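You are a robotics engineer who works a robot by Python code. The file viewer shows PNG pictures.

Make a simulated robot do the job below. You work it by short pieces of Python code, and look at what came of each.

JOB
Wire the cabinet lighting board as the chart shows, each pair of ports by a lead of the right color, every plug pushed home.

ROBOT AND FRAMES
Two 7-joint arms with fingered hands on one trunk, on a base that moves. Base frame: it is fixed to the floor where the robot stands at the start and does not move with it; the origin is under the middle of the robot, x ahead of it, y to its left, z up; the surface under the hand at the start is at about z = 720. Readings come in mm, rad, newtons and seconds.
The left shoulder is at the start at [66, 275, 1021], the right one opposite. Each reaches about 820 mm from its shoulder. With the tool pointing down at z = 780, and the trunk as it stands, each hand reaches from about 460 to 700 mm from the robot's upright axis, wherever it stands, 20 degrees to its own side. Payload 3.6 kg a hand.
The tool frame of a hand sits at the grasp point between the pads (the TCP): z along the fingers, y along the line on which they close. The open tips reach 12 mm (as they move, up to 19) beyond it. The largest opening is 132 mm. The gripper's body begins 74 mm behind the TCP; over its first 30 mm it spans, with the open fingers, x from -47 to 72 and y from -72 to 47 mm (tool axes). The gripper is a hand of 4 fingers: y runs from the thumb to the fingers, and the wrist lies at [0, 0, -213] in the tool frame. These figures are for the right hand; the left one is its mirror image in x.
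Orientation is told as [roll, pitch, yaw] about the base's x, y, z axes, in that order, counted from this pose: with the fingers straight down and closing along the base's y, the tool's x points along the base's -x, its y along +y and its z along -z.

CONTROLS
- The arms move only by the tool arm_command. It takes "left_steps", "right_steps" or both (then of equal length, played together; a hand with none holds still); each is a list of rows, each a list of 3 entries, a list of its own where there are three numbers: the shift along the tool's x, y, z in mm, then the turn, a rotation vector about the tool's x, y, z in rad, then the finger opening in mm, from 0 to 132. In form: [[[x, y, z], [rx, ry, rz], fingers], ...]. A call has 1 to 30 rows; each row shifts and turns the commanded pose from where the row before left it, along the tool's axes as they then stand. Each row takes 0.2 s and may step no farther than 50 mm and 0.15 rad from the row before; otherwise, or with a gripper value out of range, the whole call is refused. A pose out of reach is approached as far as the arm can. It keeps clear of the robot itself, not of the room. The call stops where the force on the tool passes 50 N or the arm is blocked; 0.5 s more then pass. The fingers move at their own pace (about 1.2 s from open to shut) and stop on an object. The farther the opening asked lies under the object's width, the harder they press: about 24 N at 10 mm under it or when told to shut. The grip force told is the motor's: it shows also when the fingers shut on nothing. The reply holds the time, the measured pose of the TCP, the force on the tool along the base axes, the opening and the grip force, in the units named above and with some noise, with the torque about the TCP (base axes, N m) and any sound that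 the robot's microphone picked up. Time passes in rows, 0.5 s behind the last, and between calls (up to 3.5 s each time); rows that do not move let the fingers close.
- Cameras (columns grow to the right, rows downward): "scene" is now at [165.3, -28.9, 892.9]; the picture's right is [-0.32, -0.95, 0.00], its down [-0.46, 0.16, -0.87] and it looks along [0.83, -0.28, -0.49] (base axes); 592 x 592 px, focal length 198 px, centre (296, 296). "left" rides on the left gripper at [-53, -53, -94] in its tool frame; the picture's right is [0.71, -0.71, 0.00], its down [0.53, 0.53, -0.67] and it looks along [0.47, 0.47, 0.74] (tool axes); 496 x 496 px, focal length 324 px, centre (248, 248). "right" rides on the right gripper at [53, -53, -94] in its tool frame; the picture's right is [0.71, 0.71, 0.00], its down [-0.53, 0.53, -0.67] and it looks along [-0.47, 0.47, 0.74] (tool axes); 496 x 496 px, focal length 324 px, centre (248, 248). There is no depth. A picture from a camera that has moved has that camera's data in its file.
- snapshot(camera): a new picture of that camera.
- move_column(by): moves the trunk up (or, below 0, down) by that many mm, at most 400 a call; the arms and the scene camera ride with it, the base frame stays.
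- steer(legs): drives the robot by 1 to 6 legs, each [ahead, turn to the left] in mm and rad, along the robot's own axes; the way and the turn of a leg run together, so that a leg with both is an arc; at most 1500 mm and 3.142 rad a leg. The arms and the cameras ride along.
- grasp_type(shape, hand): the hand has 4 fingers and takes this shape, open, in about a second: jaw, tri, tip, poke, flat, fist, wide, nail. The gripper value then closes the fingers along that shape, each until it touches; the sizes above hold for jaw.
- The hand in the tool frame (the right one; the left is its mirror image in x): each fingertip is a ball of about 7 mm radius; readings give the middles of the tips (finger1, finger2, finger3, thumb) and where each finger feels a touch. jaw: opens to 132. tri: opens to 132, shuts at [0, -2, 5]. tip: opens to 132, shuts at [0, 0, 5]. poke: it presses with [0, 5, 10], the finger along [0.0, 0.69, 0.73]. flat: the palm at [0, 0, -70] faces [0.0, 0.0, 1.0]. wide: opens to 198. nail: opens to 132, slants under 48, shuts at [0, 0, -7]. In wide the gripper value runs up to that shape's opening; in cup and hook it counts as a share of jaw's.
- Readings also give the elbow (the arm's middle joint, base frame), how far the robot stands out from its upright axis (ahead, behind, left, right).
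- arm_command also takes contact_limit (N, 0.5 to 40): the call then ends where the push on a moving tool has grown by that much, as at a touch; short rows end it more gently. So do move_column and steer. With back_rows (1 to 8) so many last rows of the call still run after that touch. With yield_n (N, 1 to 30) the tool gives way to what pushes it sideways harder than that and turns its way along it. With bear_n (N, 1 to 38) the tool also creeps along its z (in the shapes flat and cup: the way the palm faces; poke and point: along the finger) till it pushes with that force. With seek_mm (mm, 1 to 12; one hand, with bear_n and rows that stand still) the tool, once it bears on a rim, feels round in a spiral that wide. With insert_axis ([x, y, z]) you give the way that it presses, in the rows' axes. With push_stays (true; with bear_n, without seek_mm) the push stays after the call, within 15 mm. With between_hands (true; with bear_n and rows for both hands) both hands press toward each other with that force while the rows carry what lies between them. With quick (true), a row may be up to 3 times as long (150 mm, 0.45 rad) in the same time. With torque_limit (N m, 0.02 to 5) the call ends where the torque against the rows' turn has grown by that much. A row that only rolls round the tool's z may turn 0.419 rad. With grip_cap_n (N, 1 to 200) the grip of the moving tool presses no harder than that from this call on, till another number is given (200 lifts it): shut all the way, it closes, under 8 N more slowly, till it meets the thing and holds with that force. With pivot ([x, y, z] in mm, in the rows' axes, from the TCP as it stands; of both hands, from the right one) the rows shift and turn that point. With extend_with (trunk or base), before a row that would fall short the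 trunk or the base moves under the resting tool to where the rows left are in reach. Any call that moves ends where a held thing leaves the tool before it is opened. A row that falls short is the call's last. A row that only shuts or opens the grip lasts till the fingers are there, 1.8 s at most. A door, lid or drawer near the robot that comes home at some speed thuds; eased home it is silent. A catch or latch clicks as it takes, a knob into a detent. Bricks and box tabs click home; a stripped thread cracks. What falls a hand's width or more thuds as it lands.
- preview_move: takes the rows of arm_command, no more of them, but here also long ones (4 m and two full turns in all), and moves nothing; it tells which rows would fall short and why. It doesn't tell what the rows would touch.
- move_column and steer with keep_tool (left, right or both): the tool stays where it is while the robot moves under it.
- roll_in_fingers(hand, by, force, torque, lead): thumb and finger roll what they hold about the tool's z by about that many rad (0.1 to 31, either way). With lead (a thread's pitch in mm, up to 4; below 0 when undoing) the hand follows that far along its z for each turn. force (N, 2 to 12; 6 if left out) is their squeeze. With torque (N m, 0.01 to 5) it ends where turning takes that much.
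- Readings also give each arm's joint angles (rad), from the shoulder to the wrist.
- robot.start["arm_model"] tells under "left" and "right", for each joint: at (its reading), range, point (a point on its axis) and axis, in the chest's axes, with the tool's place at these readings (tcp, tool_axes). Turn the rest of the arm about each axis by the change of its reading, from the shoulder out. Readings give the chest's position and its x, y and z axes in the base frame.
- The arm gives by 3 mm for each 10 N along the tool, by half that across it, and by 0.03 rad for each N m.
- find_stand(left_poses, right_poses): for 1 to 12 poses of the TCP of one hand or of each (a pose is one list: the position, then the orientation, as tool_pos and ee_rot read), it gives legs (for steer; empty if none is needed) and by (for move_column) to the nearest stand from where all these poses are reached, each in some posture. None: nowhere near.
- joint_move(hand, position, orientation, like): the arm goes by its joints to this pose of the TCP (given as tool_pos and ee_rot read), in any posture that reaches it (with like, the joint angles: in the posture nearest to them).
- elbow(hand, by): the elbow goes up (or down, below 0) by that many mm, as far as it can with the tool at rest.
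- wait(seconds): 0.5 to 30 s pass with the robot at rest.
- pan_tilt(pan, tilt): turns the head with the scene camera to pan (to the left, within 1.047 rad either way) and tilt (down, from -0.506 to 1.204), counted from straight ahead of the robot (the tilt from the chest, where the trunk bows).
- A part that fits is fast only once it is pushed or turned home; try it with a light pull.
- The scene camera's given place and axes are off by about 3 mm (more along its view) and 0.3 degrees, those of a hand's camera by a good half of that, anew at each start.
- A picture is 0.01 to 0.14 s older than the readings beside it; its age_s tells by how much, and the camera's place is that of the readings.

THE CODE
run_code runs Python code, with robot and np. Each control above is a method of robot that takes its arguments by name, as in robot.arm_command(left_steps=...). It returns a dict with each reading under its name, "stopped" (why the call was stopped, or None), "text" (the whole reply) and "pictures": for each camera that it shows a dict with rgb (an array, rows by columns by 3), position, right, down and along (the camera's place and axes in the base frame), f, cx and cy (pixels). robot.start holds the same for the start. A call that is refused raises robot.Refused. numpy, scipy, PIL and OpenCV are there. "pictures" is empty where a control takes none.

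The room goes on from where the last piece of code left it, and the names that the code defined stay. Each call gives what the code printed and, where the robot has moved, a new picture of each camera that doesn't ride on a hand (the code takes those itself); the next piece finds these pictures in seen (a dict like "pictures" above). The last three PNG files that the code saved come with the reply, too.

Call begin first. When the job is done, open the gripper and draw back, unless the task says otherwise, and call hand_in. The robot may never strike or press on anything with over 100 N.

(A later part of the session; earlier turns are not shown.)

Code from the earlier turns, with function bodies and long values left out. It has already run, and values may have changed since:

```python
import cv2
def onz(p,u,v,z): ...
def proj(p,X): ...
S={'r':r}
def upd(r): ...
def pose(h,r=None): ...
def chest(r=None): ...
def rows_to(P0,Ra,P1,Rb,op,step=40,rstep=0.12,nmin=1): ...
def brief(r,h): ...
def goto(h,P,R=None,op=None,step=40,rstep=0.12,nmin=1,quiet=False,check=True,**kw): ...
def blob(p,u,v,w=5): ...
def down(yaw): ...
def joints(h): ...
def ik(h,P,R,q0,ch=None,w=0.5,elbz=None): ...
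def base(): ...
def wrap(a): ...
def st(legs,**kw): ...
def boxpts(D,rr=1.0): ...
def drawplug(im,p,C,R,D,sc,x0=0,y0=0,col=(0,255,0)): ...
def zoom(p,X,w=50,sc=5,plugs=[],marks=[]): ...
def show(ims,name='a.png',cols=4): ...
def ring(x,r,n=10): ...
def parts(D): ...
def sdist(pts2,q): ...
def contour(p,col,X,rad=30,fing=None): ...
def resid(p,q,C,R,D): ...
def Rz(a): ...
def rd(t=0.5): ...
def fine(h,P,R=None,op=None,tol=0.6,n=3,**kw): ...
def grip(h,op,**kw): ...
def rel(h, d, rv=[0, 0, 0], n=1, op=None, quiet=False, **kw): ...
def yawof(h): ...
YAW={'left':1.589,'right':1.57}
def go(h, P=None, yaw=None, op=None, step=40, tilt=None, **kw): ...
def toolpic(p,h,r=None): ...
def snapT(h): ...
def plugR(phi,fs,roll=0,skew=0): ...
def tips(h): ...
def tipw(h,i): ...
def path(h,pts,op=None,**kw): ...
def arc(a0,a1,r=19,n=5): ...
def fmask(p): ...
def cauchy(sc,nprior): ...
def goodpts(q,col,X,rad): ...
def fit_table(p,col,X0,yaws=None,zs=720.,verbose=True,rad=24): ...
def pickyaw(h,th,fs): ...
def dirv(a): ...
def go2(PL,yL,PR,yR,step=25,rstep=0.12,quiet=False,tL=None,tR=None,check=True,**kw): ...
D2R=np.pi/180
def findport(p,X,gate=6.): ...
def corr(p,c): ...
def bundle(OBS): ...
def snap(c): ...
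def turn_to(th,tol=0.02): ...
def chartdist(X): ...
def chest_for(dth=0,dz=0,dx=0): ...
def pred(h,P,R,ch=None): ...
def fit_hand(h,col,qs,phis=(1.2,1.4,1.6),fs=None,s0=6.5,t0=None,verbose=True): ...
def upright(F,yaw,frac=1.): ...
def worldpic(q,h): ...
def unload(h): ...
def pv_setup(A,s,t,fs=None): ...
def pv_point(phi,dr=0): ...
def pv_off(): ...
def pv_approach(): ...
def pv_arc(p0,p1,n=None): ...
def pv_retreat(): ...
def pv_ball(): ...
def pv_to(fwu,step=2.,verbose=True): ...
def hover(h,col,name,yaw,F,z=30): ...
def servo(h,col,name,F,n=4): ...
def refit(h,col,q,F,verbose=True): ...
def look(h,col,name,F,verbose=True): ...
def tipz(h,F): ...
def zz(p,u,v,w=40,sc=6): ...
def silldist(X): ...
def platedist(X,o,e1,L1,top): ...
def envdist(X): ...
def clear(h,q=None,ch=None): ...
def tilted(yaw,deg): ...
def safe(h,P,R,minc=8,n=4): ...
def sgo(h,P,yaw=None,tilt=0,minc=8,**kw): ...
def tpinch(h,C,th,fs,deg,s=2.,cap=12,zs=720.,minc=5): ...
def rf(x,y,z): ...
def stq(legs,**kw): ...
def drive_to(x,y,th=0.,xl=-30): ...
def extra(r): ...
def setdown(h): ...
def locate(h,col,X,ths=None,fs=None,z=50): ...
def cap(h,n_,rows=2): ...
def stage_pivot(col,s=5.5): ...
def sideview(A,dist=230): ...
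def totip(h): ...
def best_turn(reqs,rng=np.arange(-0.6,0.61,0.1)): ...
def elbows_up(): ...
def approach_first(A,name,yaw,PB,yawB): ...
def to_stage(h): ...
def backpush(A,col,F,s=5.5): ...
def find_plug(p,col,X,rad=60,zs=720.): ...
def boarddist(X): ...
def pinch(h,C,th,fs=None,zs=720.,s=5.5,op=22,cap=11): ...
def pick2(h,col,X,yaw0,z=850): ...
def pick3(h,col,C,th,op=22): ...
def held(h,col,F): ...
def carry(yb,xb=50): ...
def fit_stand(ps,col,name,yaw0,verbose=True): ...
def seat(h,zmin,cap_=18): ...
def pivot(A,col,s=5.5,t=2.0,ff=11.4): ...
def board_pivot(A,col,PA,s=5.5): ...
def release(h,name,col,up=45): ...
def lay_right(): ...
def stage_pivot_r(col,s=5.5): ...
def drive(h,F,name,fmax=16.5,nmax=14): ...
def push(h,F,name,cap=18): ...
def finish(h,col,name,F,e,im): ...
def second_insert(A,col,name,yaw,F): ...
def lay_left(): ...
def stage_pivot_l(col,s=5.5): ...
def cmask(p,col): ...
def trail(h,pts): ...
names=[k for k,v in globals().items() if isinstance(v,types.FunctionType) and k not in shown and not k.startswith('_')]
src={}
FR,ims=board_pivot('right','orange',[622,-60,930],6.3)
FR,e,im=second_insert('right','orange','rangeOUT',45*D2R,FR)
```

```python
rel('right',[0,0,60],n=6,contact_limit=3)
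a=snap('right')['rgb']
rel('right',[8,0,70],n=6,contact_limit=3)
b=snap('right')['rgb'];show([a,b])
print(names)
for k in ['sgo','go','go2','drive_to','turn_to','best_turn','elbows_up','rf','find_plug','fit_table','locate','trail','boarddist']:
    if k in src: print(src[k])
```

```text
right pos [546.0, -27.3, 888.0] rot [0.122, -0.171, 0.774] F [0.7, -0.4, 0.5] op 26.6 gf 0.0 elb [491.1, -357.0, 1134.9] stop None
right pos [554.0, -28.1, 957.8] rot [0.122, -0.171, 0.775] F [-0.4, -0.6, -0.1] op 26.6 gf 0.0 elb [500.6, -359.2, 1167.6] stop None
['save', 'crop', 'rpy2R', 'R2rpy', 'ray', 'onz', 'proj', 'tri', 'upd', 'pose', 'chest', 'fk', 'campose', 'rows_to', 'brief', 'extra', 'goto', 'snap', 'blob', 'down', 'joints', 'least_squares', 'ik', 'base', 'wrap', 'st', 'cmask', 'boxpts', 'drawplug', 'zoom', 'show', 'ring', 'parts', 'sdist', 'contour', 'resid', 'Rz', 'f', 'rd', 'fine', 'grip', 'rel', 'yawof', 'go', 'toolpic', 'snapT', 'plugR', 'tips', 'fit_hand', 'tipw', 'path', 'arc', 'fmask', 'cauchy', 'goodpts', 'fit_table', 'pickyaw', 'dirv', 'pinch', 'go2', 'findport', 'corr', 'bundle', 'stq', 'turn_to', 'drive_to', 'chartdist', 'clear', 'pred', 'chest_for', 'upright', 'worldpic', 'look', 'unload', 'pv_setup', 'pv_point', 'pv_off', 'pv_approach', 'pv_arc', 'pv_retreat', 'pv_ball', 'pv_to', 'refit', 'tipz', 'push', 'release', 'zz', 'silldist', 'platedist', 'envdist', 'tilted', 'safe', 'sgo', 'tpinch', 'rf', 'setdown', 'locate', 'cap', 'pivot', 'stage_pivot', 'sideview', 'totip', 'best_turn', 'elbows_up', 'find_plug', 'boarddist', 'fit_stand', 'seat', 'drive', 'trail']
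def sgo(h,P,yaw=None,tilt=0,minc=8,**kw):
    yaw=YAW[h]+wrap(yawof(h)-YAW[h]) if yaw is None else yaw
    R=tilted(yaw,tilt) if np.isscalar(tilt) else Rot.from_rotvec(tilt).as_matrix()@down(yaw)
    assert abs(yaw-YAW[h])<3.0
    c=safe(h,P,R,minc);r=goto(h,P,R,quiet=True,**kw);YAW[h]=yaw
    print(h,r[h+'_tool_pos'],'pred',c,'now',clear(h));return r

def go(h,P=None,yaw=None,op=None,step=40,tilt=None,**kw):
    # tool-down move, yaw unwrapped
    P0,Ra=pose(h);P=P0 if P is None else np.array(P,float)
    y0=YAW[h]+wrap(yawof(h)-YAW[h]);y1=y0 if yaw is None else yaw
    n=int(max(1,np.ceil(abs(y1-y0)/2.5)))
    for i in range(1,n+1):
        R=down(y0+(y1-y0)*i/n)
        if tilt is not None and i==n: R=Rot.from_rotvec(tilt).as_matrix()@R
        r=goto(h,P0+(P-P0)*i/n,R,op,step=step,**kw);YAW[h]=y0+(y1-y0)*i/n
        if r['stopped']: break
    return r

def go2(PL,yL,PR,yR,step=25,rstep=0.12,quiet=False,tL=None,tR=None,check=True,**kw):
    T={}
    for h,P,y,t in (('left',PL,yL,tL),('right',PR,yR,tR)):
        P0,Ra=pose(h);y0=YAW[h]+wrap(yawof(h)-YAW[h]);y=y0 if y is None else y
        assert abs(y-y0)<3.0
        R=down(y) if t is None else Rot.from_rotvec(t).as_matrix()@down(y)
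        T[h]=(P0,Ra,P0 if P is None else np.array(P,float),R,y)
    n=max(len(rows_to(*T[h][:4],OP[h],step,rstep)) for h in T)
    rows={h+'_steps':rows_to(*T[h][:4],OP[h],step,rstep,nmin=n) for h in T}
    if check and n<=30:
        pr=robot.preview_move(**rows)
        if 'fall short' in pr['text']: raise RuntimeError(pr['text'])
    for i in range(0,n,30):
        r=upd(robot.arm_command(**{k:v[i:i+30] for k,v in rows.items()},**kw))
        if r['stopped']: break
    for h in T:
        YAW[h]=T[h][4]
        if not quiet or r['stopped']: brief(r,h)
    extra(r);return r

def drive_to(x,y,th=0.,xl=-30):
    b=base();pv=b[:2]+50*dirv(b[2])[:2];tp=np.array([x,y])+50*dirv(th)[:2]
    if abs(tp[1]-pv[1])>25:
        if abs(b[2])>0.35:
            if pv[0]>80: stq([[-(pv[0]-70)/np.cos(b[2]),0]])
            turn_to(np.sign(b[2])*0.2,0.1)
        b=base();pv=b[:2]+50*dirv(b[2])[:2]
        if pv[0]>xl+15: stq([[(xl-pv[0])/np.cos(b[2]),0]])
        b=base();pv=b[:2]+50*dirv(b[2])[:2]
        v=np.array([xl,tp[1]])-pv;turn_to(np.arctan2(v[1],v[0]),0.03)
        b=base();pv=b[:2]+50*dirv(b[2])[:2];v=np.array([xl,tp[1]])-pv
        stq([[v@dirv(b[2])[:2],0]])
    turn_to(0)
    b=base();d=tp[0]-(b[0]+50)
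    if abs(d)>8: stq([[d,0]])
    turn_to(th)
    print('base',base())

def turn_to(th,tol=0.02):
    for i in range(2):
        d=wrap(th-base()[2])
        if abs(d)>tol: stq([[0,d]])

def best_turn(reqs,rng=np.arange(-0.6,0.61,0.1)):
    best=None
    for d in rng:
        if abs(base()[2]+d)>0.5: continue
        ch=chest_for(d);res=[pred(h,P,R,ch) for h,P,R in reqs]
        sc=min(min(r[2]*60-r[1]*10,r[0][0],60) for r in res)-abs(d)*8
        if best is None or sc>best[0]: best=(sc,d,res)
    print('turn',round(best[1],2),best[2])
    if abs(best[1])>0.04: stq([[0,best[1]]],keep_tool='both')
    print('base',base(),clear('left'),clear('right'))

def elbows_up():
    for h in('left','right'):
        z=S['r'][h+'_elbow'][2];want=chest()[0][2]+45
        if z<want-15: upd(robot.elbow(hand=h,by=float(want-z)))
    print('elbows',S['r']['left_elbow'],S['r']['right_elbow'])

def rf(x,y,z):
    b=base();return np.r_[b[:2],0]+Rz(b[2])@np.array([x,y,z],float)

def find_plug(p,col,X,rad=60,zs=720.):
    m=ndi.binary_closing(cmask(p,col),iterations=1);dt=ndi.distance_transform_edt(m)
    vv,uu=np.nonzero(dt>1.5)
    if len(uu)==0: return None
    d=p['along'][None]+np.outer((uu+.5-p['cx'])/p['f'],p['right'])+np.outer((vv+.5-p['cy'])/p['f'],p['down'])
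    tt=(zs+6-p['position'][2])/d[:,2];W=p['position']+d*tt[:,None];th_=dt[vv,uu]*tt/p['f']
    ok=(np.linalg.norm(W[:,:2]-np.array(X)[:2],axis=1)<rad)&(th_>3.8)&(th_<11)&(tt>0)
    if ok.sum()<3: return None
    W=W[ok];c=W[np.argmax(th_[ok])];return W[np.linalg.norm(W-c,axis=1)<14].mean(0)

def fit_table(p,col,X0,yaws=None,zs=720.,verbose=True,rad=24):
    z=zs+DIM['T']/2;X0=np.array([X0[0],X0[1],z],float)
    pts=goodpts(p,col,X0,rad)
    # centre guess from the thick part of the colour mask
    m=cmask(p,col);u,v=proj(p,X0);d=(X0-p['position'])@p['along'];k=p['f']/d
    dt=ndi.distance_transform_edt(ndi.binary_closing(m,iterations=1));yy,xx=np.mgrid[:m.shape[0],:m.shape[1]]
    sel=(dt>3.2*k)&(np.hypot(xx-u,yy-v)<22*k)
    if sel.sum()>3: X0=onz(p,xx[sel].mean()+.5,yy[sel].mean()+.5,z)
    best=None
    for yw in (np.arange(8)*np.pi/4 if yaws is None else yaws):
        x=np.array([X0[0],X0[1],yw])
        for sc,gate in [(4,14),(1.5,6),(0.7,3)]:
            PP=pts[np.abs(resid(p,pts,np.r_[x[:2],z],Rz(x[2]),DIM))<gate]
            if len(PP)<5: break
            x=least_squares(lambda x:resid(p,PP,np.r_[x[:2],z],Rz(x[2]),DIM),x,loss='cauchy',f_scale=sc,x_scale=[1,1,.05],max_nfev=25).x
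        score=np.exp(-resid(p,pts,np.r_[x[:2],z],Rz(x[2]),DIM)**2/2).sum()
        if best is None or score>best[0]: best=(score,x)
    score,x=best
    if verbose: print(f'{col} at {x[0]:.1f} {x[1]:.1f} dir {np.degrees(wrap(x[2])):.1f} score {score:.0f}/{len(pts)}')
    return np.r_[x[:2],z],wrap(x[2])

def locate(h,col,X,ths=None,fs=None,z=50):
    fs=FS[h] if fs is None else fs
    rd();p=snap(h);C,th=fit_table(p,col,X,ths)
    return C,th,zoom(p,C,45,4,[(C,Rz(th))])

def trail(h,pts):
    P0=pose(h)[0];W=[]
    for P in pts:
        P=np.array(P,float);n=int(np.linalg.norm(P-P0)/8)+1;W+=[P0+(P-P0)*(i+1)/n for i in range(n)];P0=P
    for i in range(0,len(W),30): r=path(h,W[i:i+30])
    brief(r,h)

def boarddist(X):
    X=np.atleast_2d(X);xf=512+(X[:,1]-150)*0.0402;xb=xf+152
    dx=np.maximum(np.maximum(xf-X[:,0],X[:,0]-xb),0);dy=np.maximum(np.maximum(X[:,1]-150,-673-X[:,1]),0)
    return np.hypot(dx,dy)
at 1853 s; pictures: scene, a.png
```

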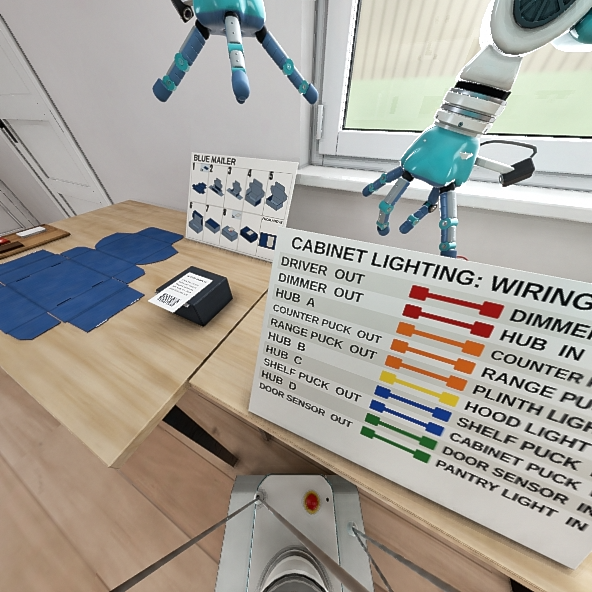

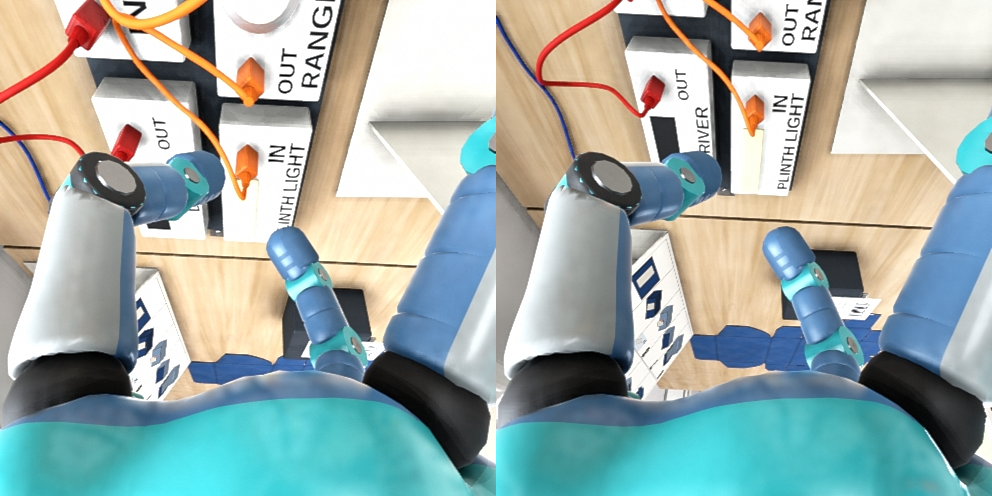

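```python
sgo('right',[560,-40,1090],None,step=20)
totip('left')
go2(rf(480,170,1130),135*D2R,rf(480,-120,1130),45*D2R,quiet=True)
elbows_up()
drive_to(-30,-545)
upd(robot.pan_tilt(pan=0,tilt=0.75))
print(pose('left')[0],pose('right')[0],chest()[0])
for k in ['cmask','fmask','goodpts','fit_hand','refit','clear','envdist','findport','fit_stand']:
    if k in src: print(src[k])
```

```text
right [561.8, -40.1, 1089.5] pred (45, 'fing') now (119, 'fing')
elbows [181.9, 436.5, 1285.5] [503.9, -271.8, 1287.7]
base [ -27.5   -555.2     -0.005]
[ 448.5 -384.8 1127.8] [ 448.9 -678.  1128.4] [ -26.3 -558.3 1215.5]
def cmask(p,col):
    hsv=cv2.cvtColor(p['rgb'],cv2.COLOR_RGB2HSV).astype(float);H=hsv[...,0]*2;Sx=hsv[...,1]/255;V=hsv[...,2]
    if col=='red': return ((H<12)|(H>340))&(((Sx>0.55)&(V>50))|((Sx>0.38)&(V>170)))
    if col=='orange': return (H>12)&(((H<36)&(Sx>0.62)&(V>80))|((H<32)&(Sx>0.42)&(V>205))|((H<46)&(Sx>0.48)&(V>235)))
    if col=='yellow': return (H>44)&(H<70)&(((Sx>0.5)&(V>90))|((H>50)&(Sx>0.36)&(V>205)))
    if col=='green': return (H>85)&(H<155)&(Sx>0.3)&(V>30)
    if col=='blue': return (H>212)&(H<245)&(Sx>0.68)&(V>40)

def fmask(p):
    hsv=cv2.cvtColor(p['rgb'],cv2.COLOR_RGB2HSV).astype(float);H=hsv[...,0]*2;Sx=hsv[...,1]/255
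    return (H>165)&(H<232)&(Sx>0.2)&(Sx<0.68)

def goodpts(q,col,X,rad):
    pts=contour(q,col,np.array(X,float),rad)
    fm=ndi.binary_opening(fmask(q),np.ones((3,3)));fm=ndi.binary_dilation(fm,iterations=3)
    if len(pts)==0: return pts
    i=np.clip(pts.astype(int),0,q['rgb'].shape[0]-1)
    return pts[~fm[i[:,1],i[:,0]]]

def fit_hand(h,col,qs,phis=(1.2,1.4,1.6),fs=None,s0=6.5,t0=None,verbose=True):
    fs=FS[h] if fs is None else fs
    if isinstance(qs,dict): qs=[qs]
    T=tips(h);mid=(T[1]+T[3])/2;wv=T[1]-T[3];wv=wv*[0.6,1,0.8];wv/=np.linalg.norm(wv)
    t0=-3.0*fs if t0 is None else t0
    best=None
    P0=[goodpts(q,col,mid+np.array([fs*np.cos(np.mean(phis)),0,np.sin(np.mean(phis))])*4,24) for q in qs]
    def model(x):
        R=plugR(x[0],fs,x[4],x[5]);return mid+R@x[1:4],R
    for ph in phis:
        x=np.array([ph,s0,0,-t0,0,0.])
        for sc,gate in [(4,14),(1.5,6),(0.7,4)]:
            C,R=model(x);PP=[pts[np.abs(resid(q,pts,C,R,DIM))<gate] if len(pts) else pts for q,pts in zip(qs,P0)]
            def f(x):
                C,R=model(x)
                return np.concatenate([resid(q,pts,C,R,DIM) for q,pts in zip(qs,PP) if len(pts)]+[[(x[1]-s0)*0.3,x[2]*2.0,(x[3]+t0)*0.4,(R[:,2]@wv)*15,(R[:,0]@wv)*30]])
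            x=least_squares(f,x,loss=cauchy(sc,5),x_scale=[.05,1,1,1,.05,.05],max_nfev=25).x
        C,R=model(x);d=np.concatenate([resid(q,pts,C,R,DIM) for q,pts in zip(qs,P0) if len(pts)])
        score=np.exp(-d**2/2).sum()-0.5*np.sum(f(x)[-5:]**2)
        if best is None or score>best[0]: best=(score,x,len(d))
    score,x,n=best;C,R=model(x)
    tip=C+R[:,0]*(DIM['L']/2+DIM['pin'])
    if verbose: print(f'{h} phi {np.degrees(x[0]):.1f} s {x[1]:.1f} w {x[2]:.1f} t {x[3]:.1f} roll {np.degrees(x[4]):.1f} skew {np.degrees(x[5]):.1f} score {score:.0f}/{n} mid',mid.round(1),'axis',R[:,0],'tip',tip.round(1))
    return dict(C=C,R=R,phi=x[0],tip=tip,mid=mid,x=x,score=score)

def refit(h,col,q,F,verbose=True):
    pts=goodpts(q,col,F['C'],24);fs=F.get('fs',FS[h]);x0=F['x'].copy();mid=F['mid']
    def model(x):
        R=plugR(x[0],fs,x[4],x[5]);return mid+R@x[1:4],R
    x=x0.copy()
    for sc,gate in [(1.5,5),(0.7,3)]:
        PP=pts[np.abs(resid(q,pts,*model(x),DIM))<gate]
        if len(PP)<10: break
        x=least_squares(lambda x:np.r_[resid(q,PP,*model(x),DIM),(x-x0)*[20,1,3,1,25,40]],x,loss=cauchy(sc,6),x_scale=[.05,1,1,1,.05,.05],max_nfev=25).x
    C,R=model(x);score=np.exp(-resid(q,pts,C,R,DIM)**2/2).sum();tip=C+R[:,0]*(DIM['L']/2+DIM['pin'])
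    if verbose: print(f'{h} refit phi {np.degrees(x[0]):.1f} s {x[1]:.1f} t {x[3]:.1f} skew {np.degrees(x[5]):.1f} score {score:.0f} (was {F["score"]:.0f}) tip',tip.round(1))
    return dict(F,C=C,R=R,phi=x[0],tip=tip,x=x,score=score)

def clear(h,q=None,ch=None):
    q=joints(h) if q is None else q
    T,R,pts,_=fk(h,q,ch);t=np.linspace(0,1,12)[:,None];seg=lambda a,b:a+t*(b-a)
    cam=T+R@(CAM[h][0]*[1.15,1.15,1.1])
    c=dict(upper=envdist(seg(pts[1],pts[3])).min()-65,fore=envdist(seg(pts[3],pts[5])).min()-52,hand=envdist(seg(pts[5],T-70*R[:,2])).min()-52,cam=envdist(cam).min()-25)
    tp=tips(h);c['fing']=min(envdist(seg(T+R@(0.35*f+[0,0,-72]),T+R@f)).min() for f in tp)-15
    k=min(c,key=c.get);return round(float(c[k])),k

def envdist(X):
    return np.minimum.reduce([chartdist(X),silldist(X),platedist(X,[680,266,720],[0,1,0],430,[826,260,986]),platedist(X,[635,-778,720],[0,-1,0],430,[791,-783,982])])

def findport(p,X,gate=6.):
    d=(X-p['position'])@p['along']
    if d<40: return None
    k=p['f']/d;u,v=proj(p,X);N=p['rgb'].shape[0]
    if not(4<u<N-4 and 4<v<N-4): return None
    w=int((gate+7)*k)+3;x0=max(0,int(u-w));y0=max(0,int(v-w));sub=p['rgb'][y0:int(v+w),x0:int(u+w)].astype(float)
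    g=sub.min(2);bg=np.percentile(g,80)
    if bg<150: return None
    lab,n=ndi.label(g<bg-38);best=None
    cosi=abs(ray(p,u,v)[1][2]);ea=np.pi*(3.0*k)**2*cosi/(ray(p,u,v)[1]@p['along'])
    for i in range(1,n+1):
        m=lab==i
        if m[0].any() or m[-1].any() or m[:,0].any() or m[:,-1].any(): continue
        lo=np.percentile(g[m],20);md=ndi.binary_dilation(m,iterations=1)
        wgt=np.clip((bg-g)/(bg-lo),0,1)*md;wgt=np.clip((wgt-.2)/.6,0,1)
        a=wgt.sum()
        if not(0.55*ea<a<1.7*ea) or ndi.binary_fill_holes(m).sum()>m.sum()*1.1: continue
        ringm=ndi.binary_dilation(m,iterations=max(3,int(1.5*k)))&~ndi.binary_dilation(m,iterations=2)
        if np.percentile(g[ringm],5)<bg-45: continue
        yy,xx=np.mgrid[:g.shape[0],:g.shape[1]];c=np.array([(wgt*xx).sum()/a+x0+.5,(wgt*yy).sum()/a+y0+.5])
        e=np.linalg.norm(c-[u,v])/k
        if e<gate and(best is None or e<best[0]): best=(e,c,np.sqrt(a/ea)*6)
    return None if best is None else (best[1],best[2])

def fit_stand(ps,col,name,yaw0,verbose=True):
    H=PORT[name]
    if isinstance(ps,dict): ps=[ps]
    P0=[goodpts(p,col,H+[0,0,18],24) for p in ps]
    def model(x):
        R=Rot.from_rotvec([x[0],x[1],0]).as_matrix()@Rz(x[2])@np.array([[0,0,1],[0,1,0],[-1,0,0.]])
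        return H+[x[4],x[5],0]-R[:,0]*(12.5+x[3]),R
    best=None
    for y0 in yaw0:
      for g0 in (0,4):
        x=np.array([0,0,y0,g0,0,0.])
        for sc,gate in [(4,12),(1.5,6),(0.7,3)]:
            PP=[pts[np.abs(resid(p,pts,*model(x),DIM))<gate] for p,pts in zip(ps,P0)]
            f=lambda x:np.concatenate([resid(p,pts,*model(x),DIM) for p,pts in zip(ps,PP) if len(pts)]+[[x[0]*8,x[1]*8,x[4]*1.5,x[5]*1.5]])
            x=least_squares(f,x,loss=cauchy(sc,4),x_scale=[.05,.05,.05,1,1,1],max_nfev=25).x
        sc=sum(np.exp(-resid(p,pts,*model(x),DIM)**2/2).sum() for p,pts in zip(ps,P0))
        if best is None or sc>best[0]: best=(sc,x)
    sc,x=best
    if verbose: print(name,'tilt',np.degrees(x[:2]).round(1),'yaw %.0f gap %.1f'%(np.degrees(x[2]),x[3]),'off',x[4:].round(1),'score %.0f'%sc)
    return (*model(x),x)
at 1885 s; pictures: scene
```

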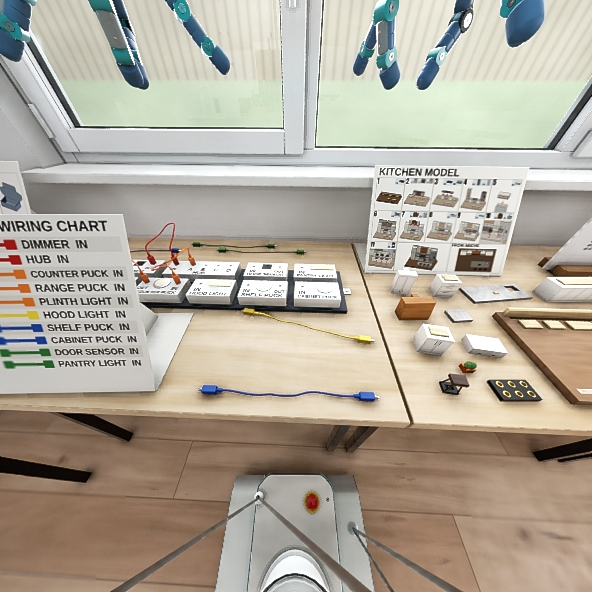

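```python
p=seen['scene']
for n_,uv in dict(white_l=(414,346),white_f=(436,356),white_r=(452,348),orange=(397,319),chair=(442,393),yr=(365,339),yl=(250,312),bl=(209,390),br=(367,397)).items():
    print(n_,onz(p,*uv,722).round(0))
print(YAW,S['r']['left_shape'],S['r']['right_shape'])
sgo('left',[300,-300,1130],135*D2R)
sgo('right',[370,-690,1000],90*D2R)
C,th,im=pick2('right','yellow',[388,-709],90*D2R,z=860)
show([im,snap('right')['rgb']])
```

```text
white_l [ 370. -814.  722.]
white_f [ 346. -849.  722.]
white_r [ 365. -894.  722.]
orange [ 446. -806.  722.]
chair [ 272. -822.  722.]
yr [ 388. -712.  722.]
yl [ 470. -442.  722.]
bl [ 278. -399.  722.]
br [ 265. -684.  722.]
{'left': np.float64(1.9461944901923456), 'right': np.float64(0.3753981633974488)} tip tip
left [300.9, -300.0, 1127.4] pred (132, 'fing') now (160, 'fing')
right [368.2, -691.5, 1000.0] pred (279, 'fing') now (282, 'fing')
right [378.7, -702.9, 858.8] pred (267, 'fing') now (269, 'fing')
found [ 390.119 -708.941  726.   ]
yellow at 389.8 -710.3 dir -100.9 score 104/171
at 1891 s; pictures: scene, a.png
```

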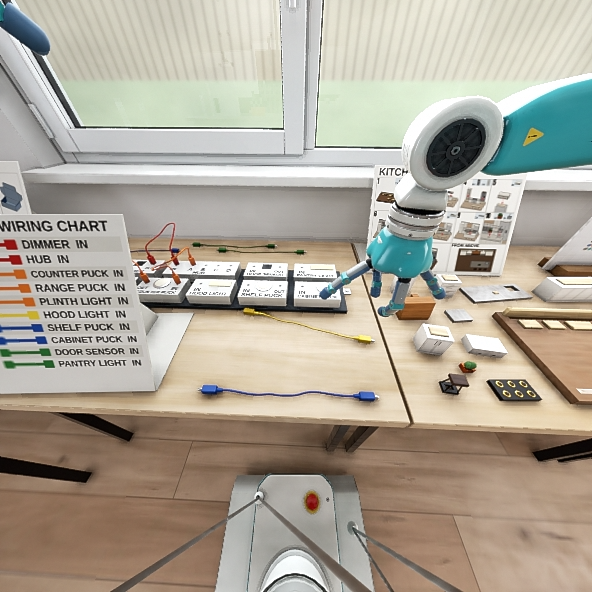

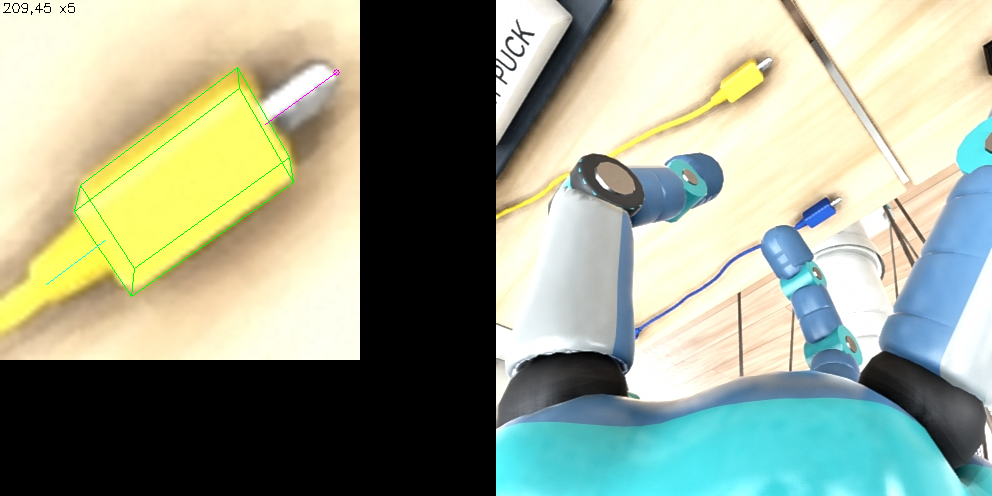

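```python
Cy,thy=C,th
print(tips('right').round(1))
sgo('right',[385,-790,900],90*D2R,step=20);rd()
p=snap('right');rgb=p['rgb'].copy()
P=Cy-5.5*dirv(thy)
for d in (96,103):
    X=P+d*dirv(thy);X[2]=722;u,v=proj(p,X);cv2.circle(rgb,(int(u),int(v)),2,(255,0,0),-1)
show([cv2.resize(rgb,None,fx=2,fy=2,interpolation=cv2.INTER_CUBIC)]);pk=p
```

```text
[[ 96.1   0.2  -8.6]
 [ -0.5  19.8   5.7]
 [-95.3  -0.4 -10.8]
 [  0.1 -20.    6.3]]
right [382.5, -792.2, 902.0] pred (265, 'fing') now (277, 'fing')
at 1893 s; pictures: scene, a.png
```

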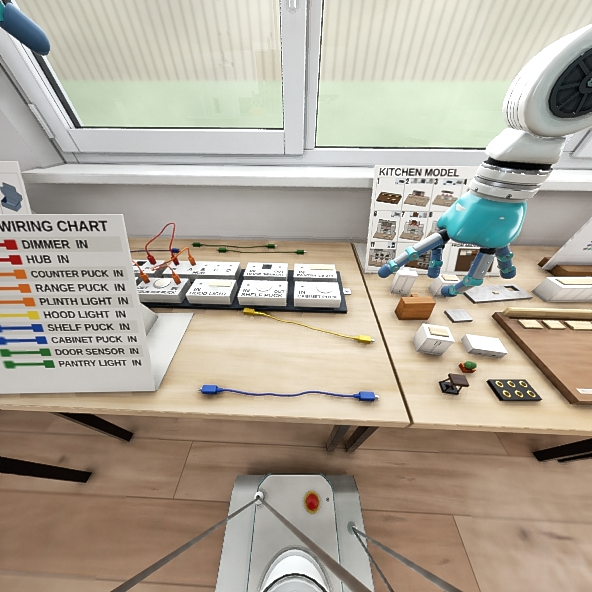

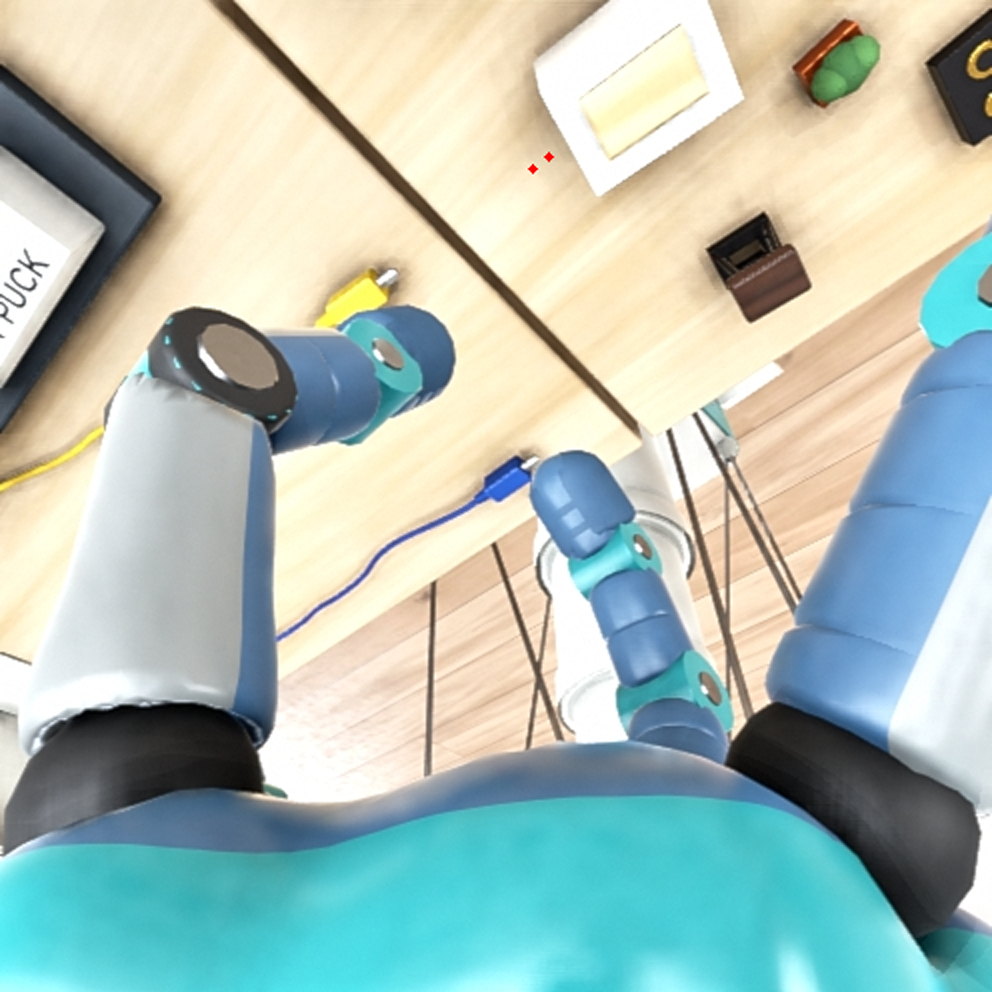

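```python
for uv in [(535,65),(598,195),(744,97)]:
    print([onz(pk,uv[0]/2,uv[1]/2,z).round(0) for z in (720,750,765)])
s=seen['scene']
c=s['rgb'][315:365,405:465];show([cv2.resize(c,None,fx=12,fy=12,interpolation=cv2.INTER_CUBIC)])
print(P+96*dirv(thy))
```

```text
[array([ 397., -823.,  720.]), array([ 401., -825.,  750.]), array([ 403., -826.,  765.])]
[array([ 346., -811.,  720.]), array([ 356., -814.,  750.]), array([ 361., -816.,  765.])]
[array([ 335., -870.,  720.]), array([ 346., -867.,  750.]), array([ 351., -866.,  765.])]
[ 372.711 -799.189  725.75 ]
at 1893 s; pictures: a.png
```

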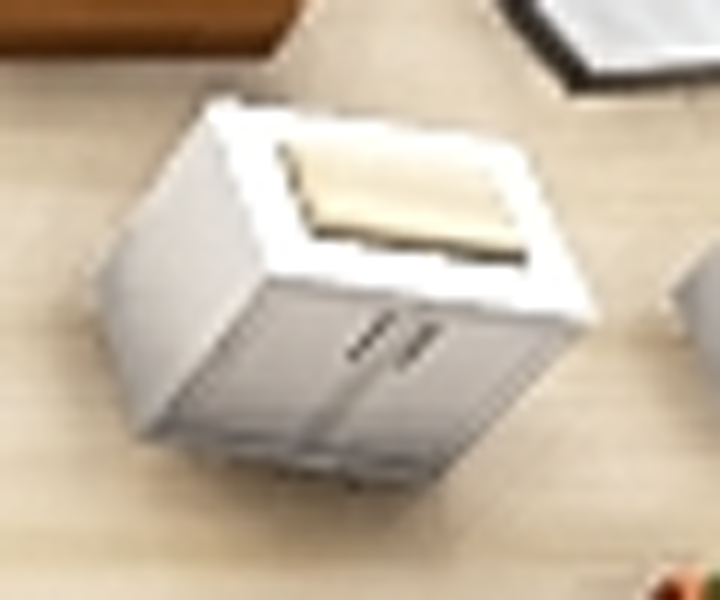

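```python
sgo('right',[385,-705,880],90*D2R,step=20)
FR,ims=pick3('right','yellow',Cy,thy)
```

```text
right [385.9, -703.2, 875.1] pred (269, 'fing') now (271, 'fing')
right [390.6, -703.0, 877.6] pred (263, 'fing') now (267, 'fing')
right [393.2, -708.1, 774.7] pred (223, 'cam') now (224, 'fing')
yellow at 387.9 -709.5 dir -100.9 score 124/201
right pos [387.1, -704.4, 733.0] rot [0.006, -0.007, 1.377] F [-0.1, 0.5, 1.9] op 23.1 gf 0.0 elb [261.0, -937.1, 1063.4] stop stopped in row 8 (right hand): the force on the tool changed by as much as was asked; the commanded pose now lies on the row's line, as far along as the tool got
down [387.1, -704.4, 733.0] target [ 389.  -704.1  730. ] [None, [1.0, 16.3, 12.9], None, [1.9, -19.0, 12.8]]
right pos [387.3, -704.5, 732.7] rot [0.006, -0.007, 1.377] F [0.4, -0.1, 0.6] op 10.6 gf 10.4 elb [261.0, -937.1, 1063.4] stop None
  tips [[90.9, 0.1, -4.5], [-0.1, 10.4, 4.2], [-90.9, -0.3, -5.6], [-0.7, -11.2, 5.0]] [None, [0.0, 6.9, 4.0], None, [0.1, -6.8, 5.4]]
right phi 3.8 s 6.1 w 0.2 t 0.8 roll -3.7 skew -0.5 score 55/205 mid [-0.4 -0.4  4.6] axis [ 0.998 -0.009  0.066] tip [28.6 -0.4  7.3]
at 1907 s; pictures: scene, b.png
```

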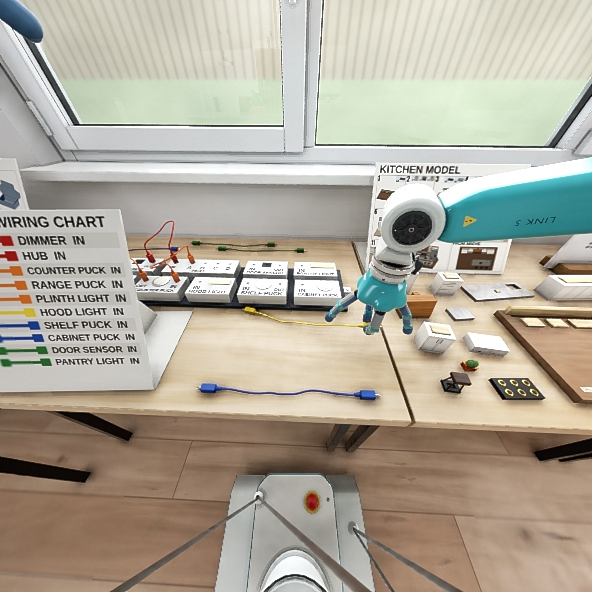

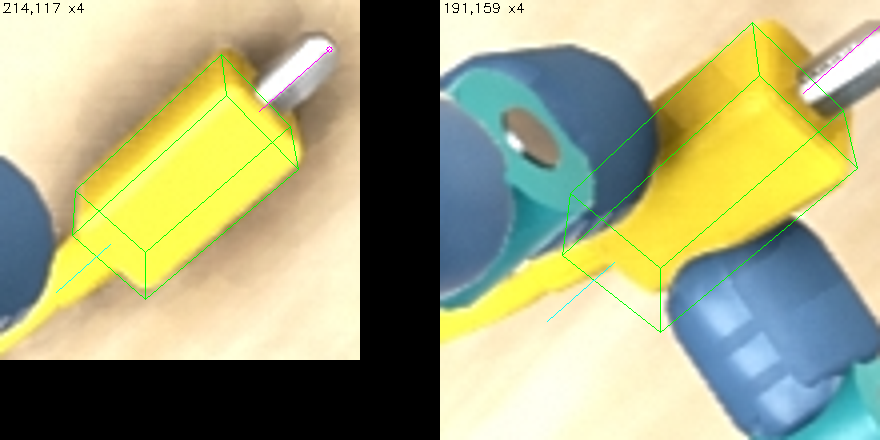

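```python
p,q=snapT('right')
m=cmask(q,'yellow')
for ph in (-0.5,-0.25,0,0.25):
    F=fit_hand('right','yellow',q,phis=(ph,),t0=-2,s0=5.5)
FR=fit_hand('right','yellow',q,phis=(-0.5,-0.25,0,0.25),t0=-2,s0=5.5)
mm=dict(q,rgb=(q['rgb']*(0.35+0.65*m[...,None])).astype(np.uint8))
show([zoom(q,[0,0,5],65,4,[(FR['C'],FR['R'])]),zoom(mm,[0,0,5],65,4,[])])
hsv=cv2.cvtColor(q['rgb'],cv2.COLOR_RGB2HSV)
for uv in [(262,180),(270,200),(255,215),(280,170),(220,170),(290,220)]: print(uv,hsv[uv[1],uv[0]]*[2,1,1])
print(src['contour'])
```

```text
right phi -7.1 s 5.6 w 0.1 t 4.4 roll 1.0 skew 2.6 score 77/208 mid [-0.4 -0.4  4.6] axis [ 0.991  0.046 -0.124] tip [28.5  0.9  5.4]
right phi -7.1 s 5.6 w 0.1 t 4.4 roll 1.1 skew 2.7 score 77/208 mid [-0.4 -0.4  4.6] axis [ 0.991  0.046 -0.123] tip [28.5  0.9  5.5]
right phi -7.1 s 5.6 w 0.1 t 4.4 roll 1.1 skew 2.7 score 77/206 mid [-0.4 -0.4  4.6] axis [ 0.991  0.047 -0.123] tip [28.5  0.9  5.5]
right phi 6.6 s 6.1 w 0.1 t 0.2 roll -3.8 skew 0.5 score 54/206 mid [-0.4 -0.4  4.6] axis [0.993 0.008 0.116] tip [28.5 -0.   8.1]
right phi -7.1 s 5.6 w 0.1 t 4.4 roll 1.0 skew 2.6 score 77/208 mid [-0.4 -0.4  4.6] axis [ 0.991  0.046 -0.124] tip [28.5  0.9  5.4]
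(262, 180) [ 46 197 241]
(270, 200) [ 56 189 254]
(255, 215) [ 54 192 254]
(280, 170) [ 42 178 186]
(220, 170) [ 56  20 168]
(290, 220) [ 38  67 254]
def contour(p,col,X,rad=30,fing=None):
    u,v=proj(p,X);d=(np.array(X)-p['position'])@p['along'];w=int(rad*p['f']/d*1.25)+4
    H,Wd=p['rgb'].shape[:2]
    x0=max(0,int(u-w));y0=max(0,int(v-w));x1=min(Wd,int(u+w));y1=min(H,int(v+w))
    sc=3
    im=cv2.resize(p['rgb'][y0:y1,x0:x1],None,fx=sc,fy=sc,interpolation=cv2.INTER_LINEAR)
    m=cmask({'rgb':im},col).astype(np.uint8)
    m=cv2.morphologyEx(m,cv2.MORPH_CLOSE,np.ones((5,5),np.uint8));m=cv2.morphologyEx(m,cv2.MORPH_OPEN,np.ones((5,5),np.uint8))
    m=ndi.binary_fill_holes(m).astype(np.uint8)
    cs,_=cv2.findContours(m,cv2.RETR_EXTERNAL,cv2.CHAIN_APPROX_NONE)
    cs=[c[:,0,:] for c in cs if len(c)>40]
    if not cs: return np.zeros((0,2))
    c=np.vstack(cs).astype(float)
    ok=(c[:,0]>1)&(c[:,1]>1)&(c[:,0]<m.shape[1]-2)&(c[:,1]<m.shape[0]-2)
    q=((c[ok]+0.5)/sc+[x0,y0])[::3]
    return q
at 1907 s; pictures: a.png
```

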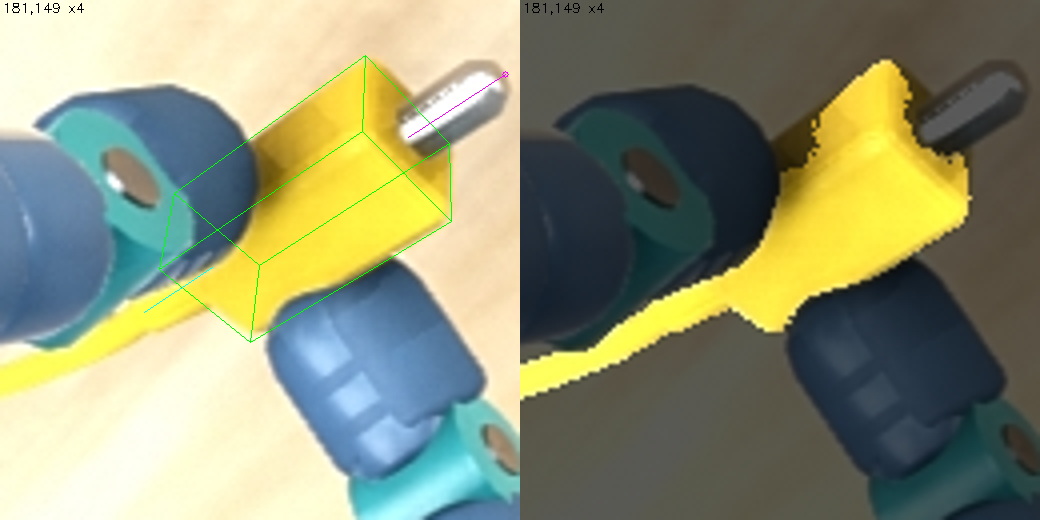

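```python
def cmask(p,col):
    hsv=cv2.cvtColor(p['rgb'],cv2.COLOR_RGB2HSV).astype(float);H=hsv[...,0]*2;Sx=hsv[...,1]/255;V=hsv[...,2]
    if col=='red': return ((H<12)|(H>340))&(((Sx>0.55)&(V>50))|((Sx>0.38)&(V>170)))
    if col=='orange': return (H>12)&(((H<36)&(Sx>0.62)&(V>80))|((H<32)&(Sx>0.42)&(V>205))|((H<46)&(Sx>0.48)&(V>235)))
    if col=='yellow': return (H<70)&(((H>37)&(Sx>0.56)&(V>70))|((H>44)&(Sx>0.48)&(V>90))|((H>50)&(Sx>0.36)&(V>205)))
    if col=='green': return (H>85)&(H<155)&(Sx>0.3)&(V>30)
    if col=='blue': return (H>212)&(H<245)&(Sx>0.68)&(V>40)
m=cmask(q,'yellow')
FR=fit_hand('right','yellow',q,phis=(-0.5,-0.25,0,0.25),t0=-2,s0=5.5)
mm=dict(q,rgb=(q['rgb']*(0.35+0.65*m[...,None])).astype(np.uint8))
show([zoom(q,[0,0,5],65,4,[(FR['C'],FR['R'])]),zoom(mm,[0,0,5],65,4,[])])
```

```text
right phi -7.7 s 6.0 w -0.2 t 4.1 roll -1.1 skew 2.0 score 92/200 mid [-0.4 -0.4  4.6] axis [ 0.99   0.035 -0.134] tip [28.9  0.5  4.7]
at 1907 s; pictures: a.png
```

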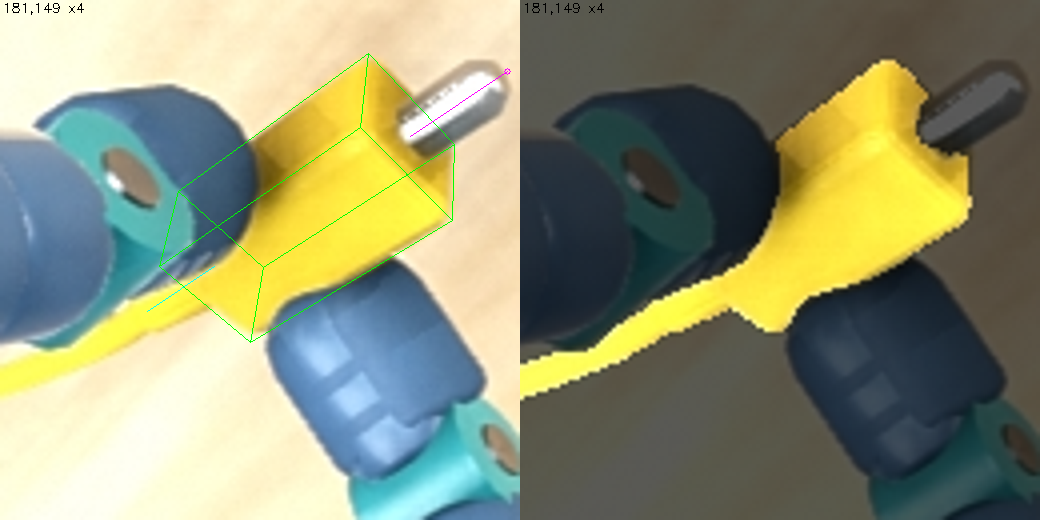

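```python
sgo('right',[365,-690,850],90*D2R,step=8)
sgo('right',[345,-650,940],step=8)
a=snap('scene')['rgb']
sgo('right',[340,-580,1020],step=8)
b=snap('scene')['rgb']
lay_right();rd()
p,q=snapT('right');FR=fit_hand('right','yellow',q,phis=(-0.5,-0.25,0,0.25),t0=-2,s0=5.5)
show([a[150:450,150:450],b[150:450,150:450],zoom(q,[0,0,5],55,4,[(FR['C'],FR['R'])])])
```

```text
right [364.2, -689.9, 849.7] pred (239, 'cam') now (278, 'cam')
right [344.0, -649.6, 940.9] pred (256, 'fing') now (259, 'fing')
right [339.4, -578.6, 1019.9] pred (203, 'fing') now (204, 'fing')
right [340.1, -479.4, 1020.0] pred (119, 'fing') now (122, 'fing')
right [340.8, -481.3, 990.8] pred (110, 'fing') now (112, 'fing')
right [341.1, -514.3, 948.8] pred (115, 'fing') now (131, 'fing')
right [337.2, -595.3, 880.5] pred (145, 'fing') now (200, 'fing')
right [340.5, -658.6, 818.2] pred (215, 'fing') now (263, 'fing')
right [338.6, -697.4, 805.8] pred (271, 'fing') now (276, 'cam')
right phi -7.2 s 6.2 w -0.6 t 3.0 roll 1.0 skew 2.3 score 96/200 mid [-0.1 -0.3  5.2] axis [ 0.991  0.04  -0.125] tip [29.2  0.2  4.4]
at 1934 s; pictures: scene, a.png
```

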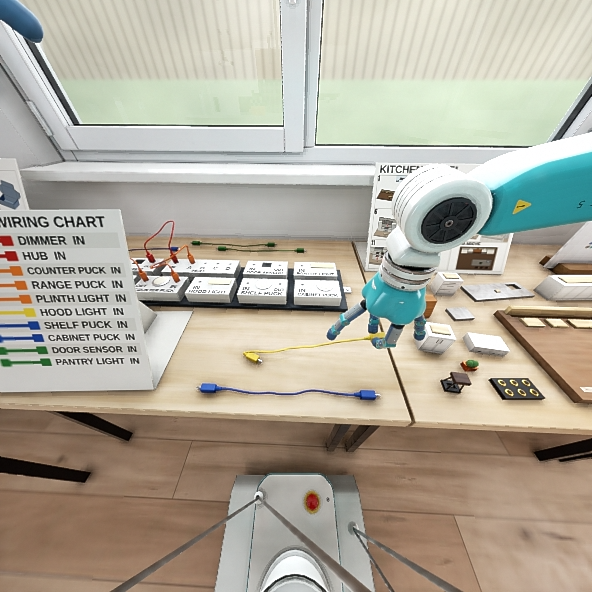

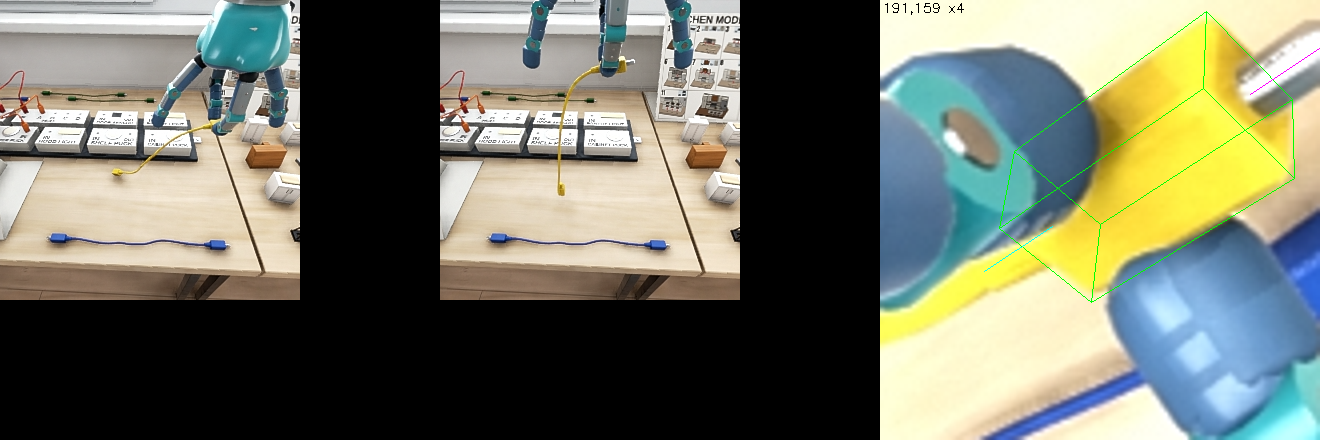

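```python
FR,ims=stage_pivot_r('yellow',6.0)
show(ims);print(FR['phi']/D2R,FR['score'])
```

```text
right [350.9, -649.5, 820.9] pred (281, 'fing') now (282, 'fing')
right [367.2, -613.7, 828.9] pred (256, 'hand') now (257, 'hand')
left [272.9, -420.5, 1081.8] pred (160, 'fing') now (182, 'fing')
left [254.4, -448.4, 905.1] pred (144, 'fing') now (145, 'fing')
start ball [15.5 -0.1 16.5] clear (109, 'upper') (256, 'hand')
left pos [277.2, -539.7, 794.9] rot [-0.005, -0.001, 2.356] F [0.4, 0.2, 0.2] op 195.1 gf 0.0 elb [294.1, -267.2, 1090.0] stop stopped in row 4 (right hand): the held thing left the tool; the commanded pose is now the measured one
end ball [ 12.1  -0.9 -14.6] op 0.0
right phi 112.2 s 1.8 w 0.2 t 5.8 roll -4.0 skew 5.3 score 19/231 mid [0.  0.1 4.8] axis [-0.377  0.092  0.922] tip [-14.7   2.9  25.4]
112.24653039736468 18.592276985201316
at 1961 s; pictures: scene, a.png
```

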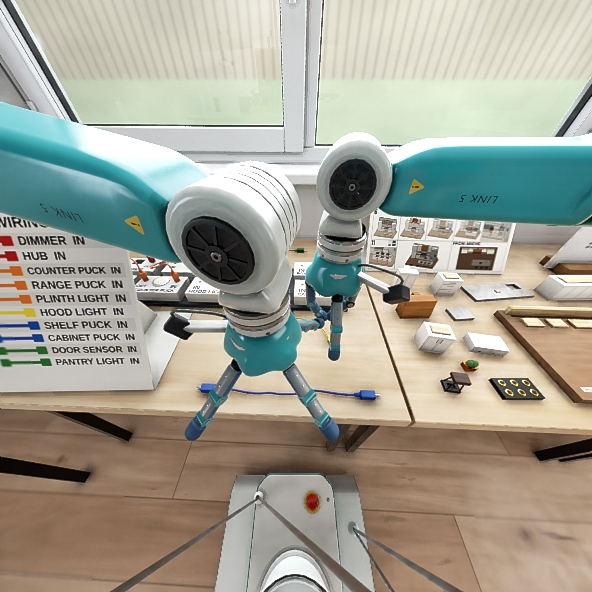

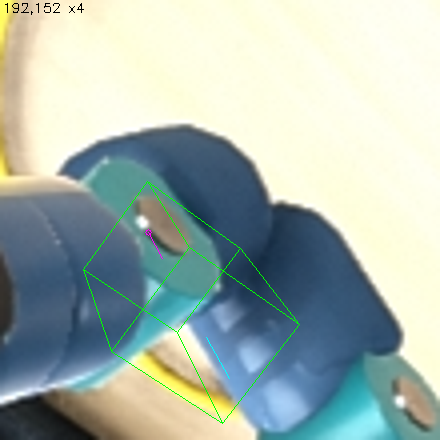

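```python
sgo('left',[270,-430,950],135*D2R,step=20)
totip('right')
sgo('right',[360,-660,960],45*D2R,step=20)
sgo('left',[280,-330,1100],135*D2R)
s=snap('scene');show([cv2.resize(s['rgb'][280:430,170:420],None,fx=4,fy=4,interpolation=cv2.INTER_CUBIC),snap('right')['rgb']])
```

```text
left [271.4, -428.8, 954.7] pred (67, 'fing') now (68, 'fing')
right [358.9, -660.9, 960.8] pred (268, 'hand') now (271, 'fing')
left [278.1, -330.7, 1097.8] pred (71, 'fing') now (141, 'fing')
at 1967 s; pictures: scene, a.png
```

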